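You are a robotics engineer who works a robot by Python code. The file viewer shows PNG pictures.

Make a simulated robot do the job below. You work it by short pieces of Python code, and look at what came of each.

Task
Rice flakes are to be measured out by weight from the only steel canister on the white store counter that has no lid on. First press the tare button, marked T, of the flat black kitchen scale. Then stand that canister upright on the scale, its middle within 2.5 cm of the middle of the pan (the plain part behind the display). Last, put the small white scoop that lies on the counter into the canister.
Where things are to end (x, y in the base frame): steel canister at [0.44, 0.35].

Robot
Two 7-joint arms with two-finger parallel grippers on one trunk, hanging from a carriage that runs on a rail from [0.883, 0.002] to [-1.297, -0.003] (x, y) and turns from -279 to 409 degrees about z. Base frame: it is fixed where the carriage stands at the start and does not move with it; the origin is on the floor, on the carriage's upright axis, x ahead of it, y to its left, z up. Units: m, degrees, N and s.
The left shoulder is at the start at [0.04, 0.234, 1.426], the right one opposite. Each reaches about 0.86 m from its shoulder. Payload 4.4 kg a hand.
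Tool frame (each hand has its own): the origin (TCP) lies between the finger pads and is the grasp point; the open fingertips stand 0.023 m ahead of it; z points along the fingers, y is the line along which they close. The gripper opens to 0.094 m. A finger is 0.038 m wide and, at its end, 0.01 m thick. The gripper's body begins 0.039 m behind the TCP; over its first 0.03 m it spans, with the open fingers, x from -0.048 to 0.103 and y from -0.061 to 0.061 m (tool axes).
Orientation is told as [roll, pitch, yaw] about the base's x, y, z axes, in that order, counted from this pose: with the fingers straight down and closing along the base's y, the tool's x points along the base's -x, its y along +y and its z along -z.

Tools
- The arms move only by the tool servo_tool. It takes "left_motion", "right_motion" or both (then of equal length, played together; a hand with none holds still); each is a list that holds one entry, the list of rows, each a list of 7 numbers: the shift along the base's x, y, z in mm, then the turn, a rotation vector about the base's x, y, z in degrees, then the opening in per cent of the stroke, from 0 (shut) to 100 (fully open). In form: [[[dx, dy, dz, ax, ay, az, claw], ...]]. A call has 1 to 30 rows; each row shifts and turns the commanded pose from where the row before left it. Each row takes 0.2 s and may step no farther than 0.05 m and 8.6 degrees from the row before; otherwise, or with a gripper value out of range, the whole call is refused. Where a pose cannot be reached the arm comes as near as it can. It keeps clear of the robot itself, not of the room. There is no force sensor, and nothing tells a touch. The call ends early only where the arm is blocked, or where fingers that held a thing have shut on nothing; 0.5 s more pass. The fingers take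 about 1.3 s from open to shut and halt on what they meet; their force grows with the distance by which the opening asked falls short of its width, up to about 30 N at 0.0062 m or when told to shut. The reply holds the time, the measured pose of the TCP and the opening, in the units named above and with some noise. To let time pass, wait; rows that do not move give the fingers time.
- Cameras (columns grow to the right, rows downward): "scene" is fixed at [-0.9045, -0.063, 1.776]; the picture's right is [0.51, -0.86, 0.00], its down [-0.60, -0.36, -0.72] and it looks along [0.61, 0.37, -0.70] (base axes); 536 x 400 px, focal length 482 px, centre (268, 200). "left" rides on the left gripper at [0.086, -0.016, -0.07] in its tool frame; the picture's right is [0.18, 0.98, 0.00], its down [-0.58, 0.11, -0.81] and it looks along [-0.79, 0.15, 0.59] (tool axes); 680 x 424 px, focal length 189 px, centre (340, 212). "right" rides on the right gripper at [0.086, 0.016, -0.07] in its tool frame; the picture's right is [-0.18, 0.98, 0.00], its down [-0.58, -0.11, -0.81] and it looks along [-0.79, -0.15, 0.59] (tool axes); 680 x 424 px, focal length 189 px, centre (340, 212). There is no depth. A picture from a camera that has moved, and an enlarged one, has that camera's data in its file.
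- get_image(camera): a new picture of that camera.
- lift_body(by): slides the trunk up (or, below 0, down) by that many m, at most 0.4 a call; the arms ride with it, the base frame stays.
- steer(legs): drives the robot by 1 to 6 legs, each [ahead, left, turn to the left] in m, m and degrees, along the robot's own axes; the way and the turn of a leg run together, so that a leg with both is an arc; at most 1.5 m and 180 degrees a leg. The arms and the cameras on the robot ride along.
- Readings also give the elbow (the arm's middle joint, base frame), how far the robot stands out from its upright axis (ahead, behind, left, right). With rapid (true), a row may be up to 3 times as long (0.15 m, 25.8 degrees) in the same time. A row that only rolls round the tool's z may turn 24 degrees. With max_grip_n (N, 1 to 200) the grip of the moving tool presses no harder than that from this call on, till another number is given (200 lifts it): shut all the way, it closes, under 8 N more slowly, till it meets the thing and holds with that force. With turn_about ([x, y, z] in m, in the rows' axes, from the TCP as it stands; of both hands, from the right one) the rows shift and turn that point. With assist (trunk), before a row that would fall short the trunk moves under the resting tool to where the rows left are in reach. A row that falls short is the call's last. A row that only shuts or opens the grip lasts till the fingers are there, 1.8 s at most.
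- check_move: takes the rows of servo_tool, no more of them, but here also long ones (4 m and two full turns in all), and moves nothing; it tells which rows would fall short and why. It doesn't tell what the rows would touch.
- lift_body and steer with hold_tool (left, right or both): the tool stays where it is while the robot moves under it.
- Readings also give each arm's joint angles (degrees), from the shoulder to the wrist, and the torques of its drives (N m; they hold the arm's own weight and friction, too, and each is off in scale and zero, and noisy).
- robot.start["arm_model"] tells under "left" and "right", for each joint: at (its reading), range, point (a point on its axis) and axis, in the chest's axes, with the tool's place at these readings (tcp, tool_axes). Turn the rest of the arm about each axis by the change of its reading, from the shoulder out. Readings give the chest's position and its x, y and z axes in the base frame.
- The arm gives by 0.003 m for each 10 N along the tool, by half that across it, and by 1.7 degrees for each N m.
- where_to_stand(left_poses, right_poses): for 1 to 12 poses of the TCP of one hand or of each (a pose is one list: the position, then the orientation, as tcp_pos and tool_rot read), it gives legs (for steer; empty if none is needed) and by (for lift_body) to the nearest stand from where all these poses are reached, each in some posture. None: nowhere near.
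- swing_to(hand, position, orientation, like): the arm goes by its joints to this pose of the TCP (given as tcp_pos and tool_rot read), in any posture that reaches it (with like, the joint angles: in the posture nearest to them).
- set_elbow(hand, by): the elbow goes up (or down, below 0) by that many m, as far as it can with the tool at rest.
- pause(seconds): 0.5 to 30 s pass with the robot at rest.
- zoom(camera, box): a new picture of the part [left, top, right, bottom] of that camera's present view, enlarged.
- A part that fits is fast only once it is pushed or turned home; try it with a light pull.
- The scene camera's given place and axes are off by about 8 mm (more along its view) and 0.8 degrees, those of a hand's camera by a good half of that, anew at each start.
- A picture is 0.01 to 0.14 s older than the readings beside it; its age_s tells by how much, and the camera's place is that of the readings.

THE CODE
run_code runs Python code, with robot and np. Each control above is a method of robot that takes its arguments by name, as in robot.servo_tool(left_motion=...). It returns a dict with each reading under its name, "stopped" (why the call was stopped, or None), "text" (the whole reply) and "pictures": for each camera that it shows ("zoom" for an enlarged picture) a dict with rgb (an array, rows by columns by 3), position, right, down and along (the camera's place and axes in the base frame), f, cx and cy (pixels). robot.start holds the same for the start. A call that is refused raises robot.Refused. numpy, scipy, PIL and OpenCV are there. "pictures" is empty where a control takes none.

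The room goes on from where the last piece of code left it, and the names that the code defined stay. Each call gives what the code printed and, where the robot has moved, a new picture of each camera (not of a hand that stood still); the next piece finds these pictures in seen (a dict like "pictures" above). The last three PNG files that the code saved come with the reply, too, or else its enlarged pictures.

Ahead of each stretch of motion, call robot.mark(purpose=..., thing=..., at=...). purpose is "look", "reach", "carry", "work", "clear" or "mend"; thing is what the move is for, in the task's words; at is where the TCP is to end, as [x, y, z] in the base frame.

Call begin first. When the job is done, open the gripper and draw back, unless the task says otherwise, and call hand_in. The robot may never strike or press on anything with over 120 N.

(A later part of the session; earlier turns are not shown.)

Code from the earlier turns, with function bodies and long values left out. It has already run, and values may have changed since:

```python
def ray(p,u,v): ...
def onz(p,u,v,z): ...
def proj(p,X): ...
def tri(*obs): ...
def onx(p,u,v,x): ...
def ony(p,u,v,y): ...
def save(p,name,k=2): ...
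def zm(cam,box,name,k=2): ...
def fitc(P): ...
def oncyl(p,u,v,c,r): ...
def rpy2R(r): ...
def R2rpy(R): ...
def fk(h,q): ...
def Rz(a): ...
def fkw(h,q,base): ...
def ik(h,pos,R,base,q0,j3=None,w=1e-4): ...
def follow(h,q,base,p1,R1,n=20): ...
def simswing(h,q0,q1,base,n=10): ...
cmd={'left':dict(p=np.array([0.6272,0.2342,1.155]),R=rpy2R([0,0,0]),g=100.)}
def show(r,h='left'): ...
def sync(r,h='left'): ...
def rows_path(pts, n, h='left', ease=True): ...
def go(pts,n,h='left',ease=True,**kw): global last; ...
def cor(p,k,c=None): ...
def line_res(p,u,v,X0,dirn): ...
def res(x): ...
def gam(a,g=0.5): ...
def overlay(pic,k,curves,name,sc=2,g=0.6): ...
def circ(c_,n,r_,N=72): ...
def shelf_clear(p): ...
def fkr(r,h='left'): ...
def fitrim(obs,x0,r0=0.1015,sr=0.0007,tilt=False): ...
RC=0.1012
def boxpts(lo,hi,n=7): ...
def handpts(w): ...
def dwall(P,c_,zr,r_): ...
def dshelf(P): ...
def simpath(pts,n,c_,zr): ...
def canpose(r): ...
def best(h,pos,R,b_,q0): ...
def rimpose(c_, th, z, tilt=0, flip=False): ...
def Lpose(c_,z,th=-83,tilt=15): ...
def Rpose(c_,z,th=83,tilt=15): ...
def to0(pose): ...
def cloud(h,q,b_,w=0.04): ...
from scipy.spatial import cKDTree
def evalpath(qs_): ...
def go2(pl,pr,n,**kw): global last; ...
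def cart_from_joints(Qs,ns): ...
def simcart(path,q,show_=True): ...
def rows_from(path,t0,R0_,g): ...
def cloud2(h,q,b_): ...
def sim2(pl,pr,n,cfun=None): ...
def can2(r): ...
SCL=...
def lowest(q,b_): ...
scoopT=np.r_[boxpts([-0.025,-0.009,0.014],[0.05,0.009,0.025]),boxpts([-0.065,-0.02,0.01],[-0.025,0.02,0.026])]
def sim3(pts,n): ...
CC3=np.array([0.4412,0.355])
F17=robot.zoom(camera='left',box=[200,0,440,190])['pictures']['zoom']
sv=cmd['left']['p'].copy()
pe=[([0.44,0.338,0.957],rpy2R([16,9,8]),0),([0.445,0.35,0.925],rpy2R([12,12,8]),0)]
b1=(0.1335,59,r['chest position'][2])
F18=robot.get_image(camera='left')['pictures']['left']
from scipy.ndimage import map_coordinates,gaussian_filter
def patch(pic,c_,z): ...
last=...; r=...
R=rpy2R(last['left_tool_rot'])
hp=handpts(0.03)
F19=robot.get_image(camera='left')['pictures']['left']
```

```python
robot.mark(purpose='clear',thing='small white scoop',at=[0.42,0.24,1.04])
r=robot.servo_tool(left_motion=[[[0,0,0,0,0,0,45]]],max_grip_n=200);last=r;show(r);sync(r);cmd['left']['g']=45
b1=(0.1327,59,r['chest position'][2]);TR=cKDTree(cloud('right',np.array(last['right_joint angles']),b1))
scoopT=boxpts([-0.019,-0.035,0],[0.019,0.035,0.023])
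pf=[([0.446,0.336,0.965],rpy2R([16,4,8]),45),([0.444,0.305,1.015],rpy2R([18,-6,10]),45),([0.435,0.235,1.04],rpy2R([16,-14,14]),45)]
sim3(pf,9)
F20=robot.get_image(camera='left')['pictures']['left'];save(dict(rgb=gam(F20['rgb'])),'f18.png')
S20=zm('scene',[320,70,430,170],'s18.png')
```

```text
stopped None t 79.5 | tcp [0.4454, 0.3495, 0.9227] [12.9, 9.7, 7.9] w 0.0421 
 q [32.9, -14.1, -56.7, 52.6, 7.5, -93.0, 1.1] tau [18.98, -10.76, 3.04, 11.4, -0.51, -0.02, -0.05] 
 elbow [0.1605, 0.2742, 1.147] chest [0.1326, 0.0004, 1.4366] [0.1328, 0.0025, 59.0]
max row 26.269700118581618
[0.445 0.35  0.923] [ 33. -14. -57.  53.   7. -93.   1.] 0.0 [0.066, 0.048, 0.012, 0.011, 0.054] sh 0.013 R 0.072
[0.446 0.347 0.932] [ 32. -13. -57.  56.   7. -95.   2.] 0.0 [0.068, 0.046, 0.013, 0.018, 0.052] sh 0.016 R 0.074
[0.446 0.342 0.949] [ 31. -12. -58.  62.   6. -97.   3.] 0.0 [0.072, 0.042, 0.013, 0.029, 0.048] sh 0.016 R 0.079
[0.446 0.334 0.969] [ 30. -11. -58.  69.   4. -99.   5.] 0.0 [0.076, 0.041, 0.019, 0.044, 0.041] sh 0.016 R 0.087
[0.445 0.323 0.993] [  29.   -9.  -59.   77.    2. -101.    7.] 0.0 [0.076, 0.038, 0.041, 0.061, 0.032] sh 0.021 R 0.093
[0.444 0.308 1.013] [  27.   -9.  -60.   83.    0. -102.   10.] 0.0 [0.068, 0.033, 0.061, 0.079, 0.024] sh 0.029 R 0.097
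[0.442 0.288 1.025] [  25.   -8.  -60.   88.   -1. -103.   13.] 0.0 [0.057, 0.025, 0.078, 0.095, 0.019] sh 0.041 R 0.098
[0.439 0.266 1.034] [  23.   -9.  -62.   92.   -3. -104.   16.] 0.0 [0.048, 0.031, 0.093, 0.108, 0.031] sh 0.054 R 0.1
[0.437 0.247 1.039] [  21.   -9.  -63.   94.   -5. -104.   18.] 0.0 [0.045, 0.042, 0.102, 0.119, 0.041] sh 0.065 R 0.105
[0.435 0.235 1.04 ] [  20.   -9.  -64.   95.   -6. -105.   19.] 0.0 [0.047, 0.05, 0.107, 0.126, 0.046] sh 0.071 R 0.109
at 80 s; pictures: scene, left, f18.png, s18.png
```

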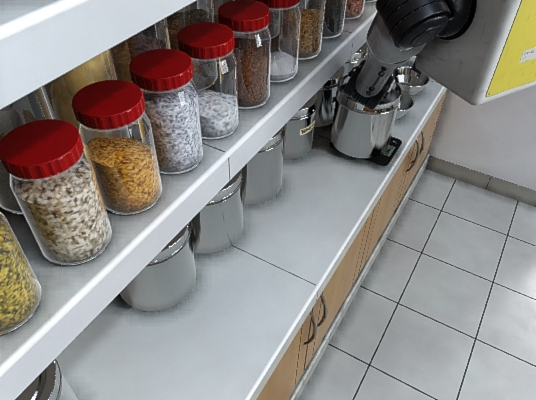

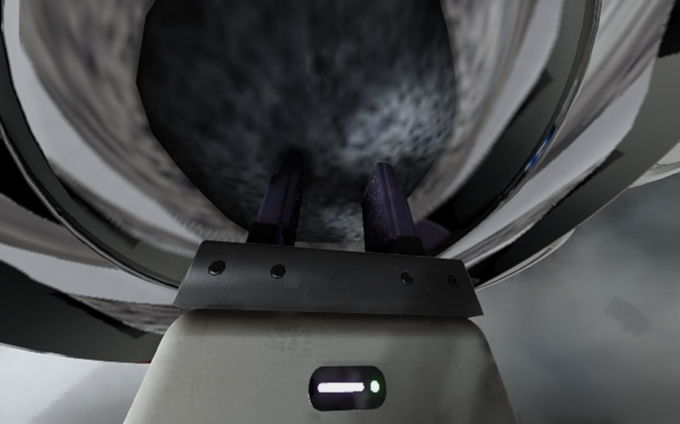

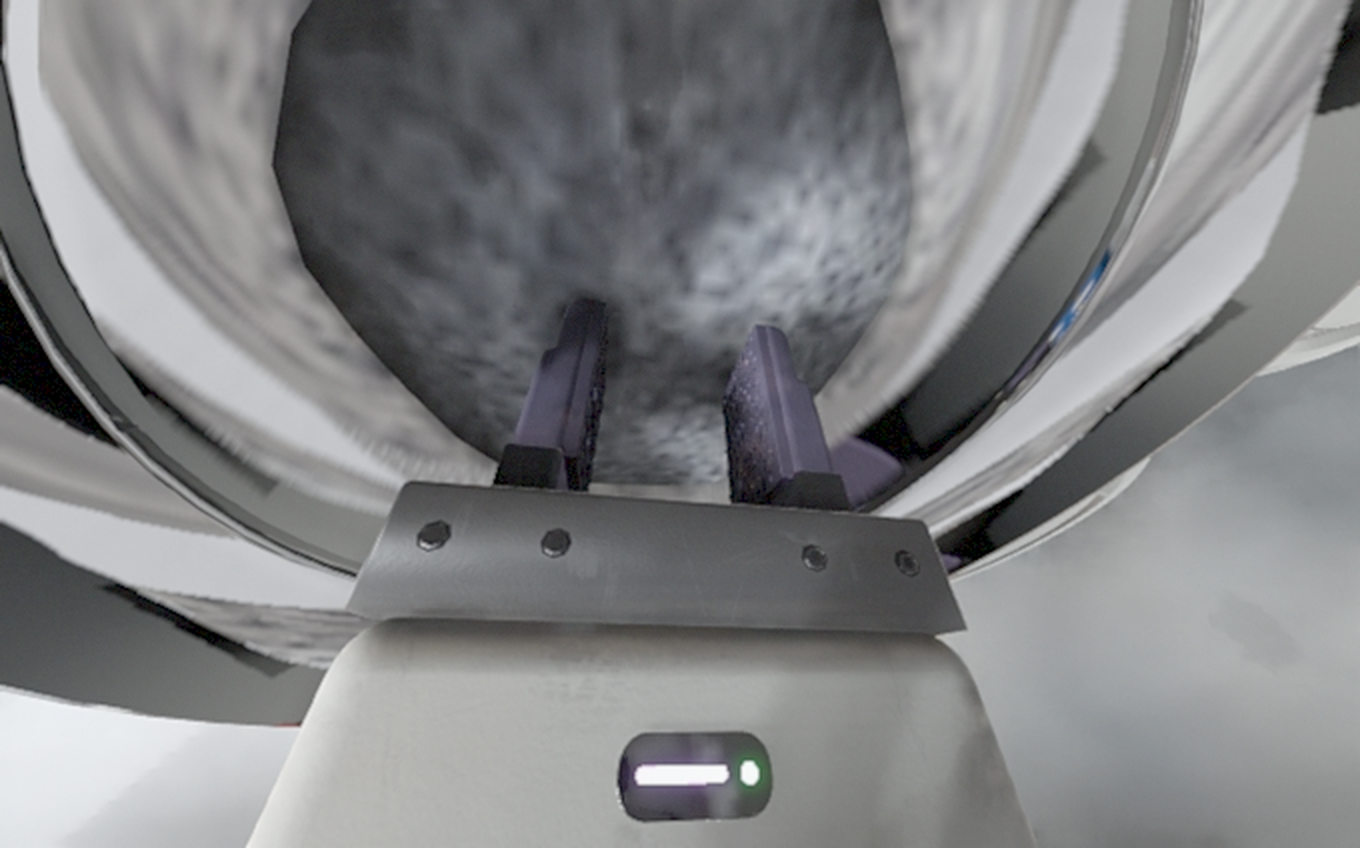

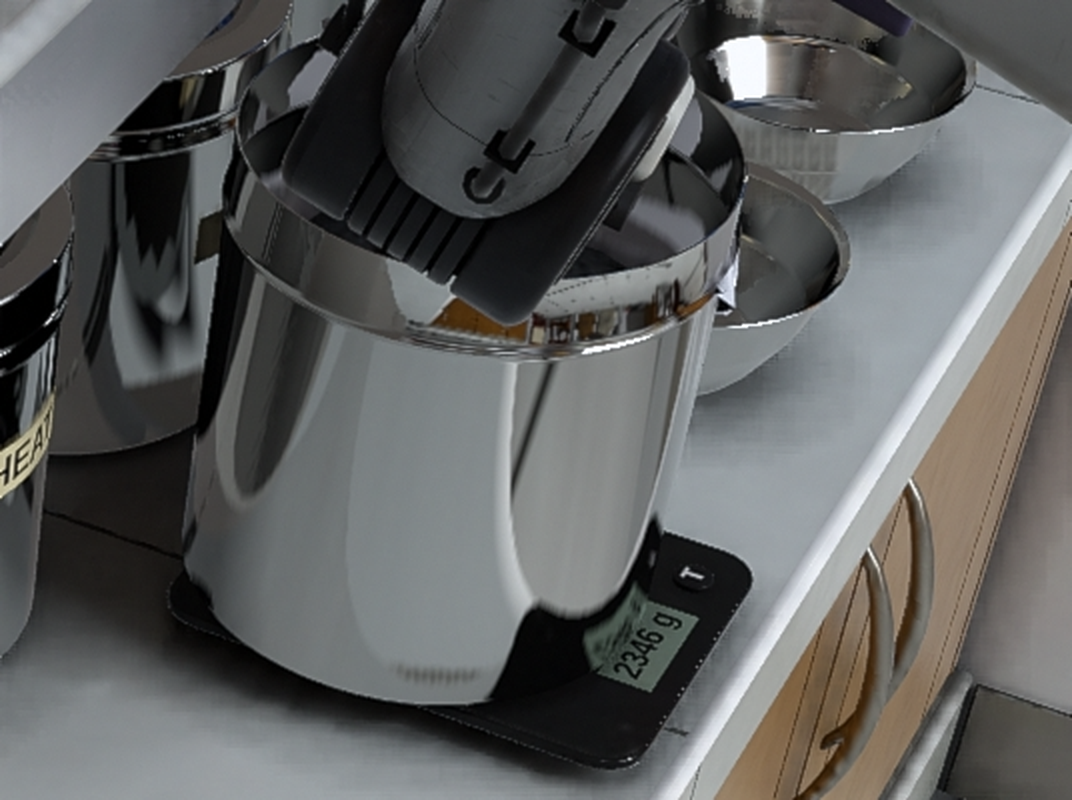

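```python
pf=[([0.446,0.335,0.966],rpy2R([16,4,8]),45),([0.444,0.303,1.017],rpy2R([18,-6,10]),45),([0.435,0.20,1.045],rpy2R([14,-18,16]),70)]
rows,_=rows_path(pf,11);ck=robot.check_move(left_motion=[rows])['text'];print(ck)
if 'every row' in ck:
    robot.mark(purpose='clear',thing='small white scoop',at=pf[-1][0])
    r=go(pf,11)
P21=robot.get_image(camera='left')['pictures']['left'];S21=robot.zoom(camera='scene',box=[320,70,430,170])['pictures']['zoom']
cur=[(circ([*CC3,0.972],[0,0,1],RC),'red'),(circ([*CC3,0.758],[0,0,1],RC),'yellow'),(SCL,'cyan')]
overlay(P21,'L',cur,'p21.png');overlay(S21,'S',cur,'s21.png',g=0.8)
```

```text
every row is in reach
stopped None t 82.2 | tcp [0.4355, 0.1999, 1.0415] [14.4, -17.6, 15.8] w 0.0661 
 q [20.7, -8.9, -69.7, 97.4, -4.6, -104.0, 28.1] tau [11.75, -12.54, 3.82, 11.31, -0.6, 0.44, -0.2] 
 elbow [0.0992, 0.2292, 1.0982] chest [0.1325, 0.0005, 1.4362] [0.1328, 0.0025, 59.0]
at 82 s; pictures: scene, left, p21.png, s21.png
```

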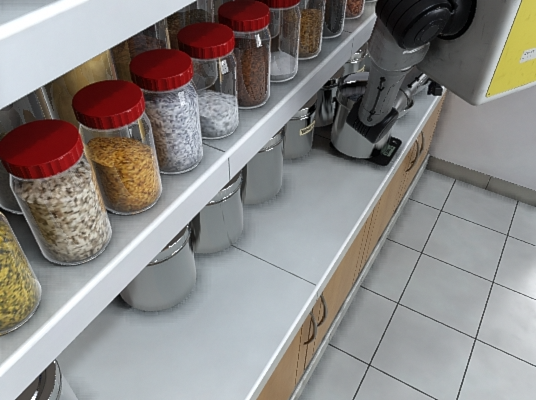

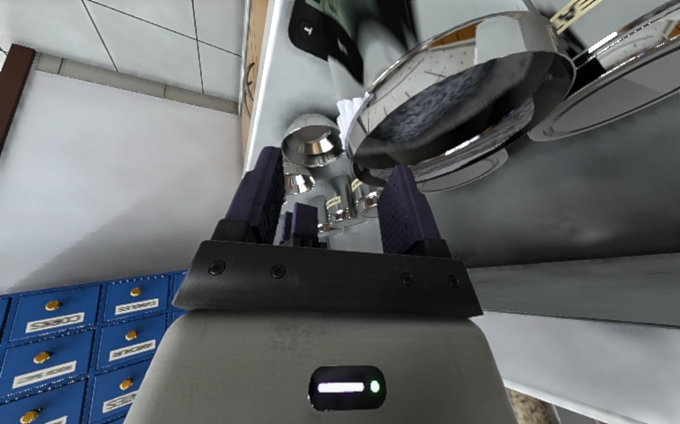

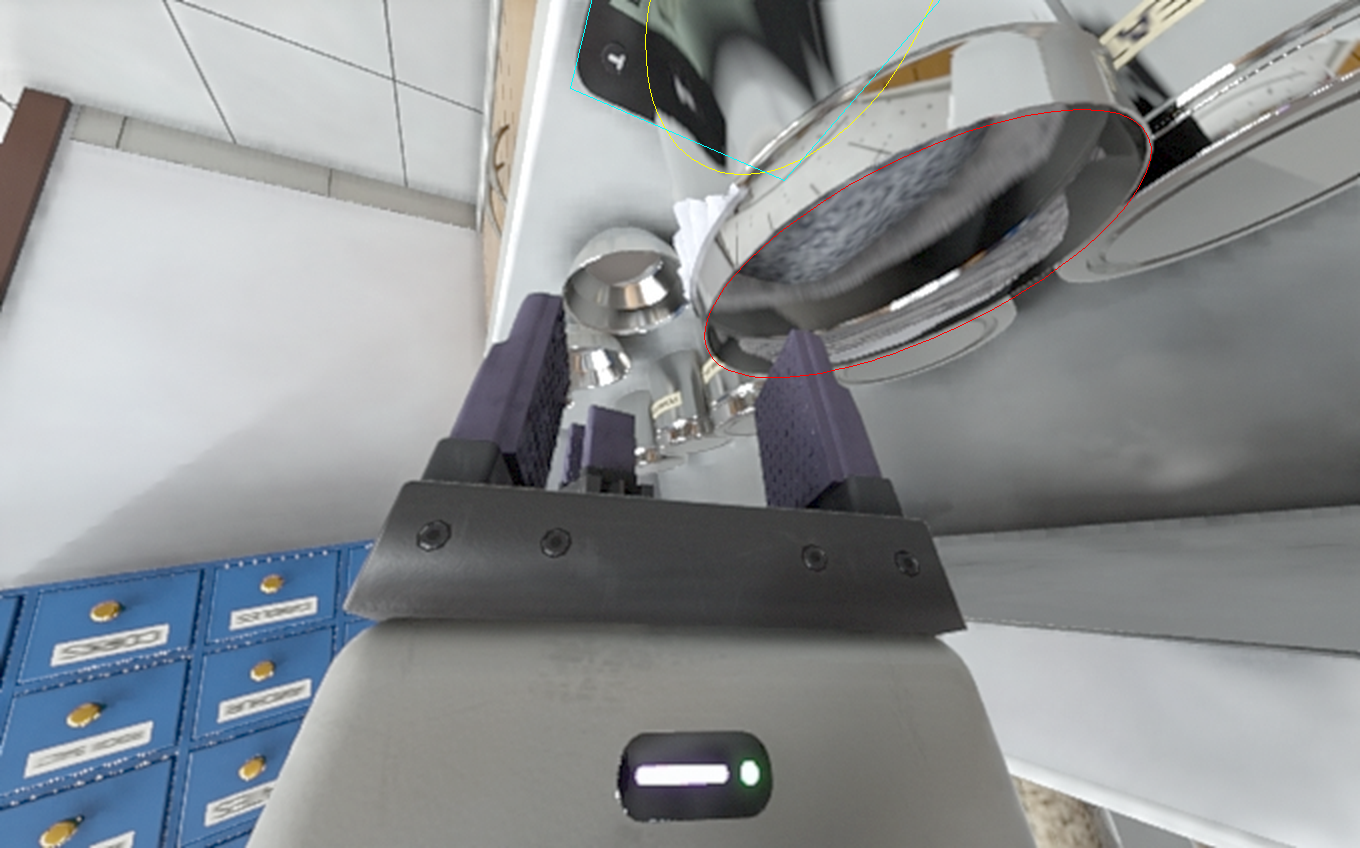

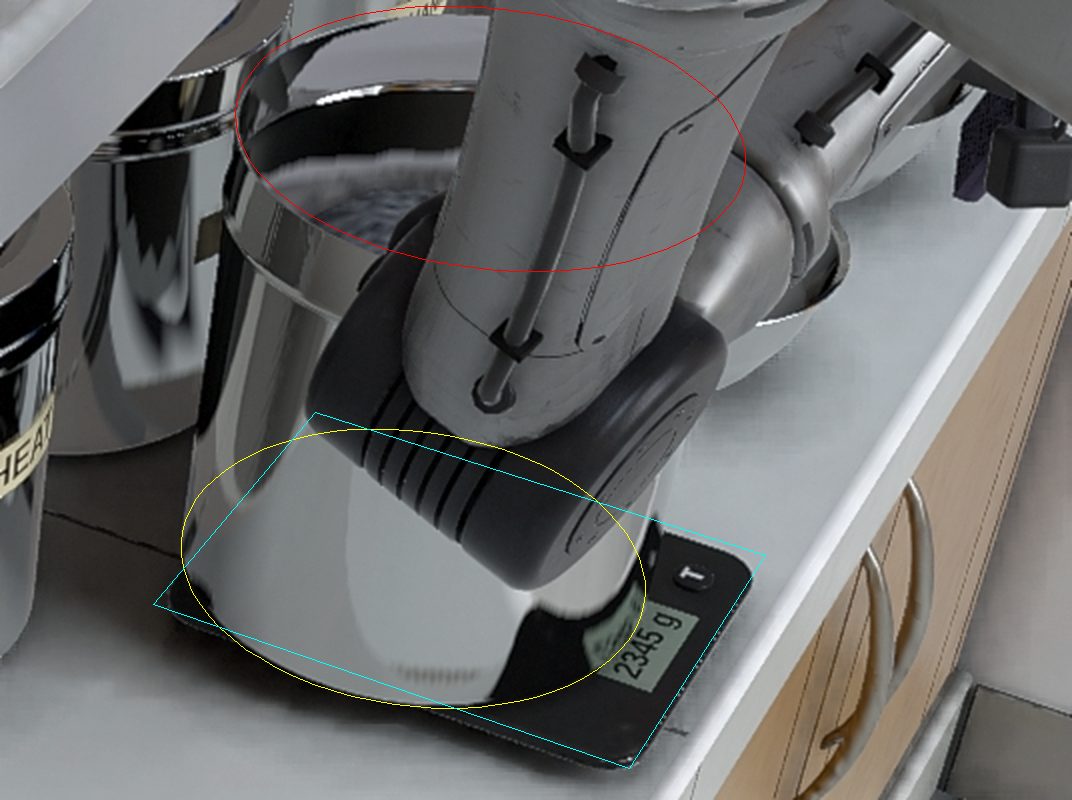

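Request:
hand_in()

```text
Handed in.
```

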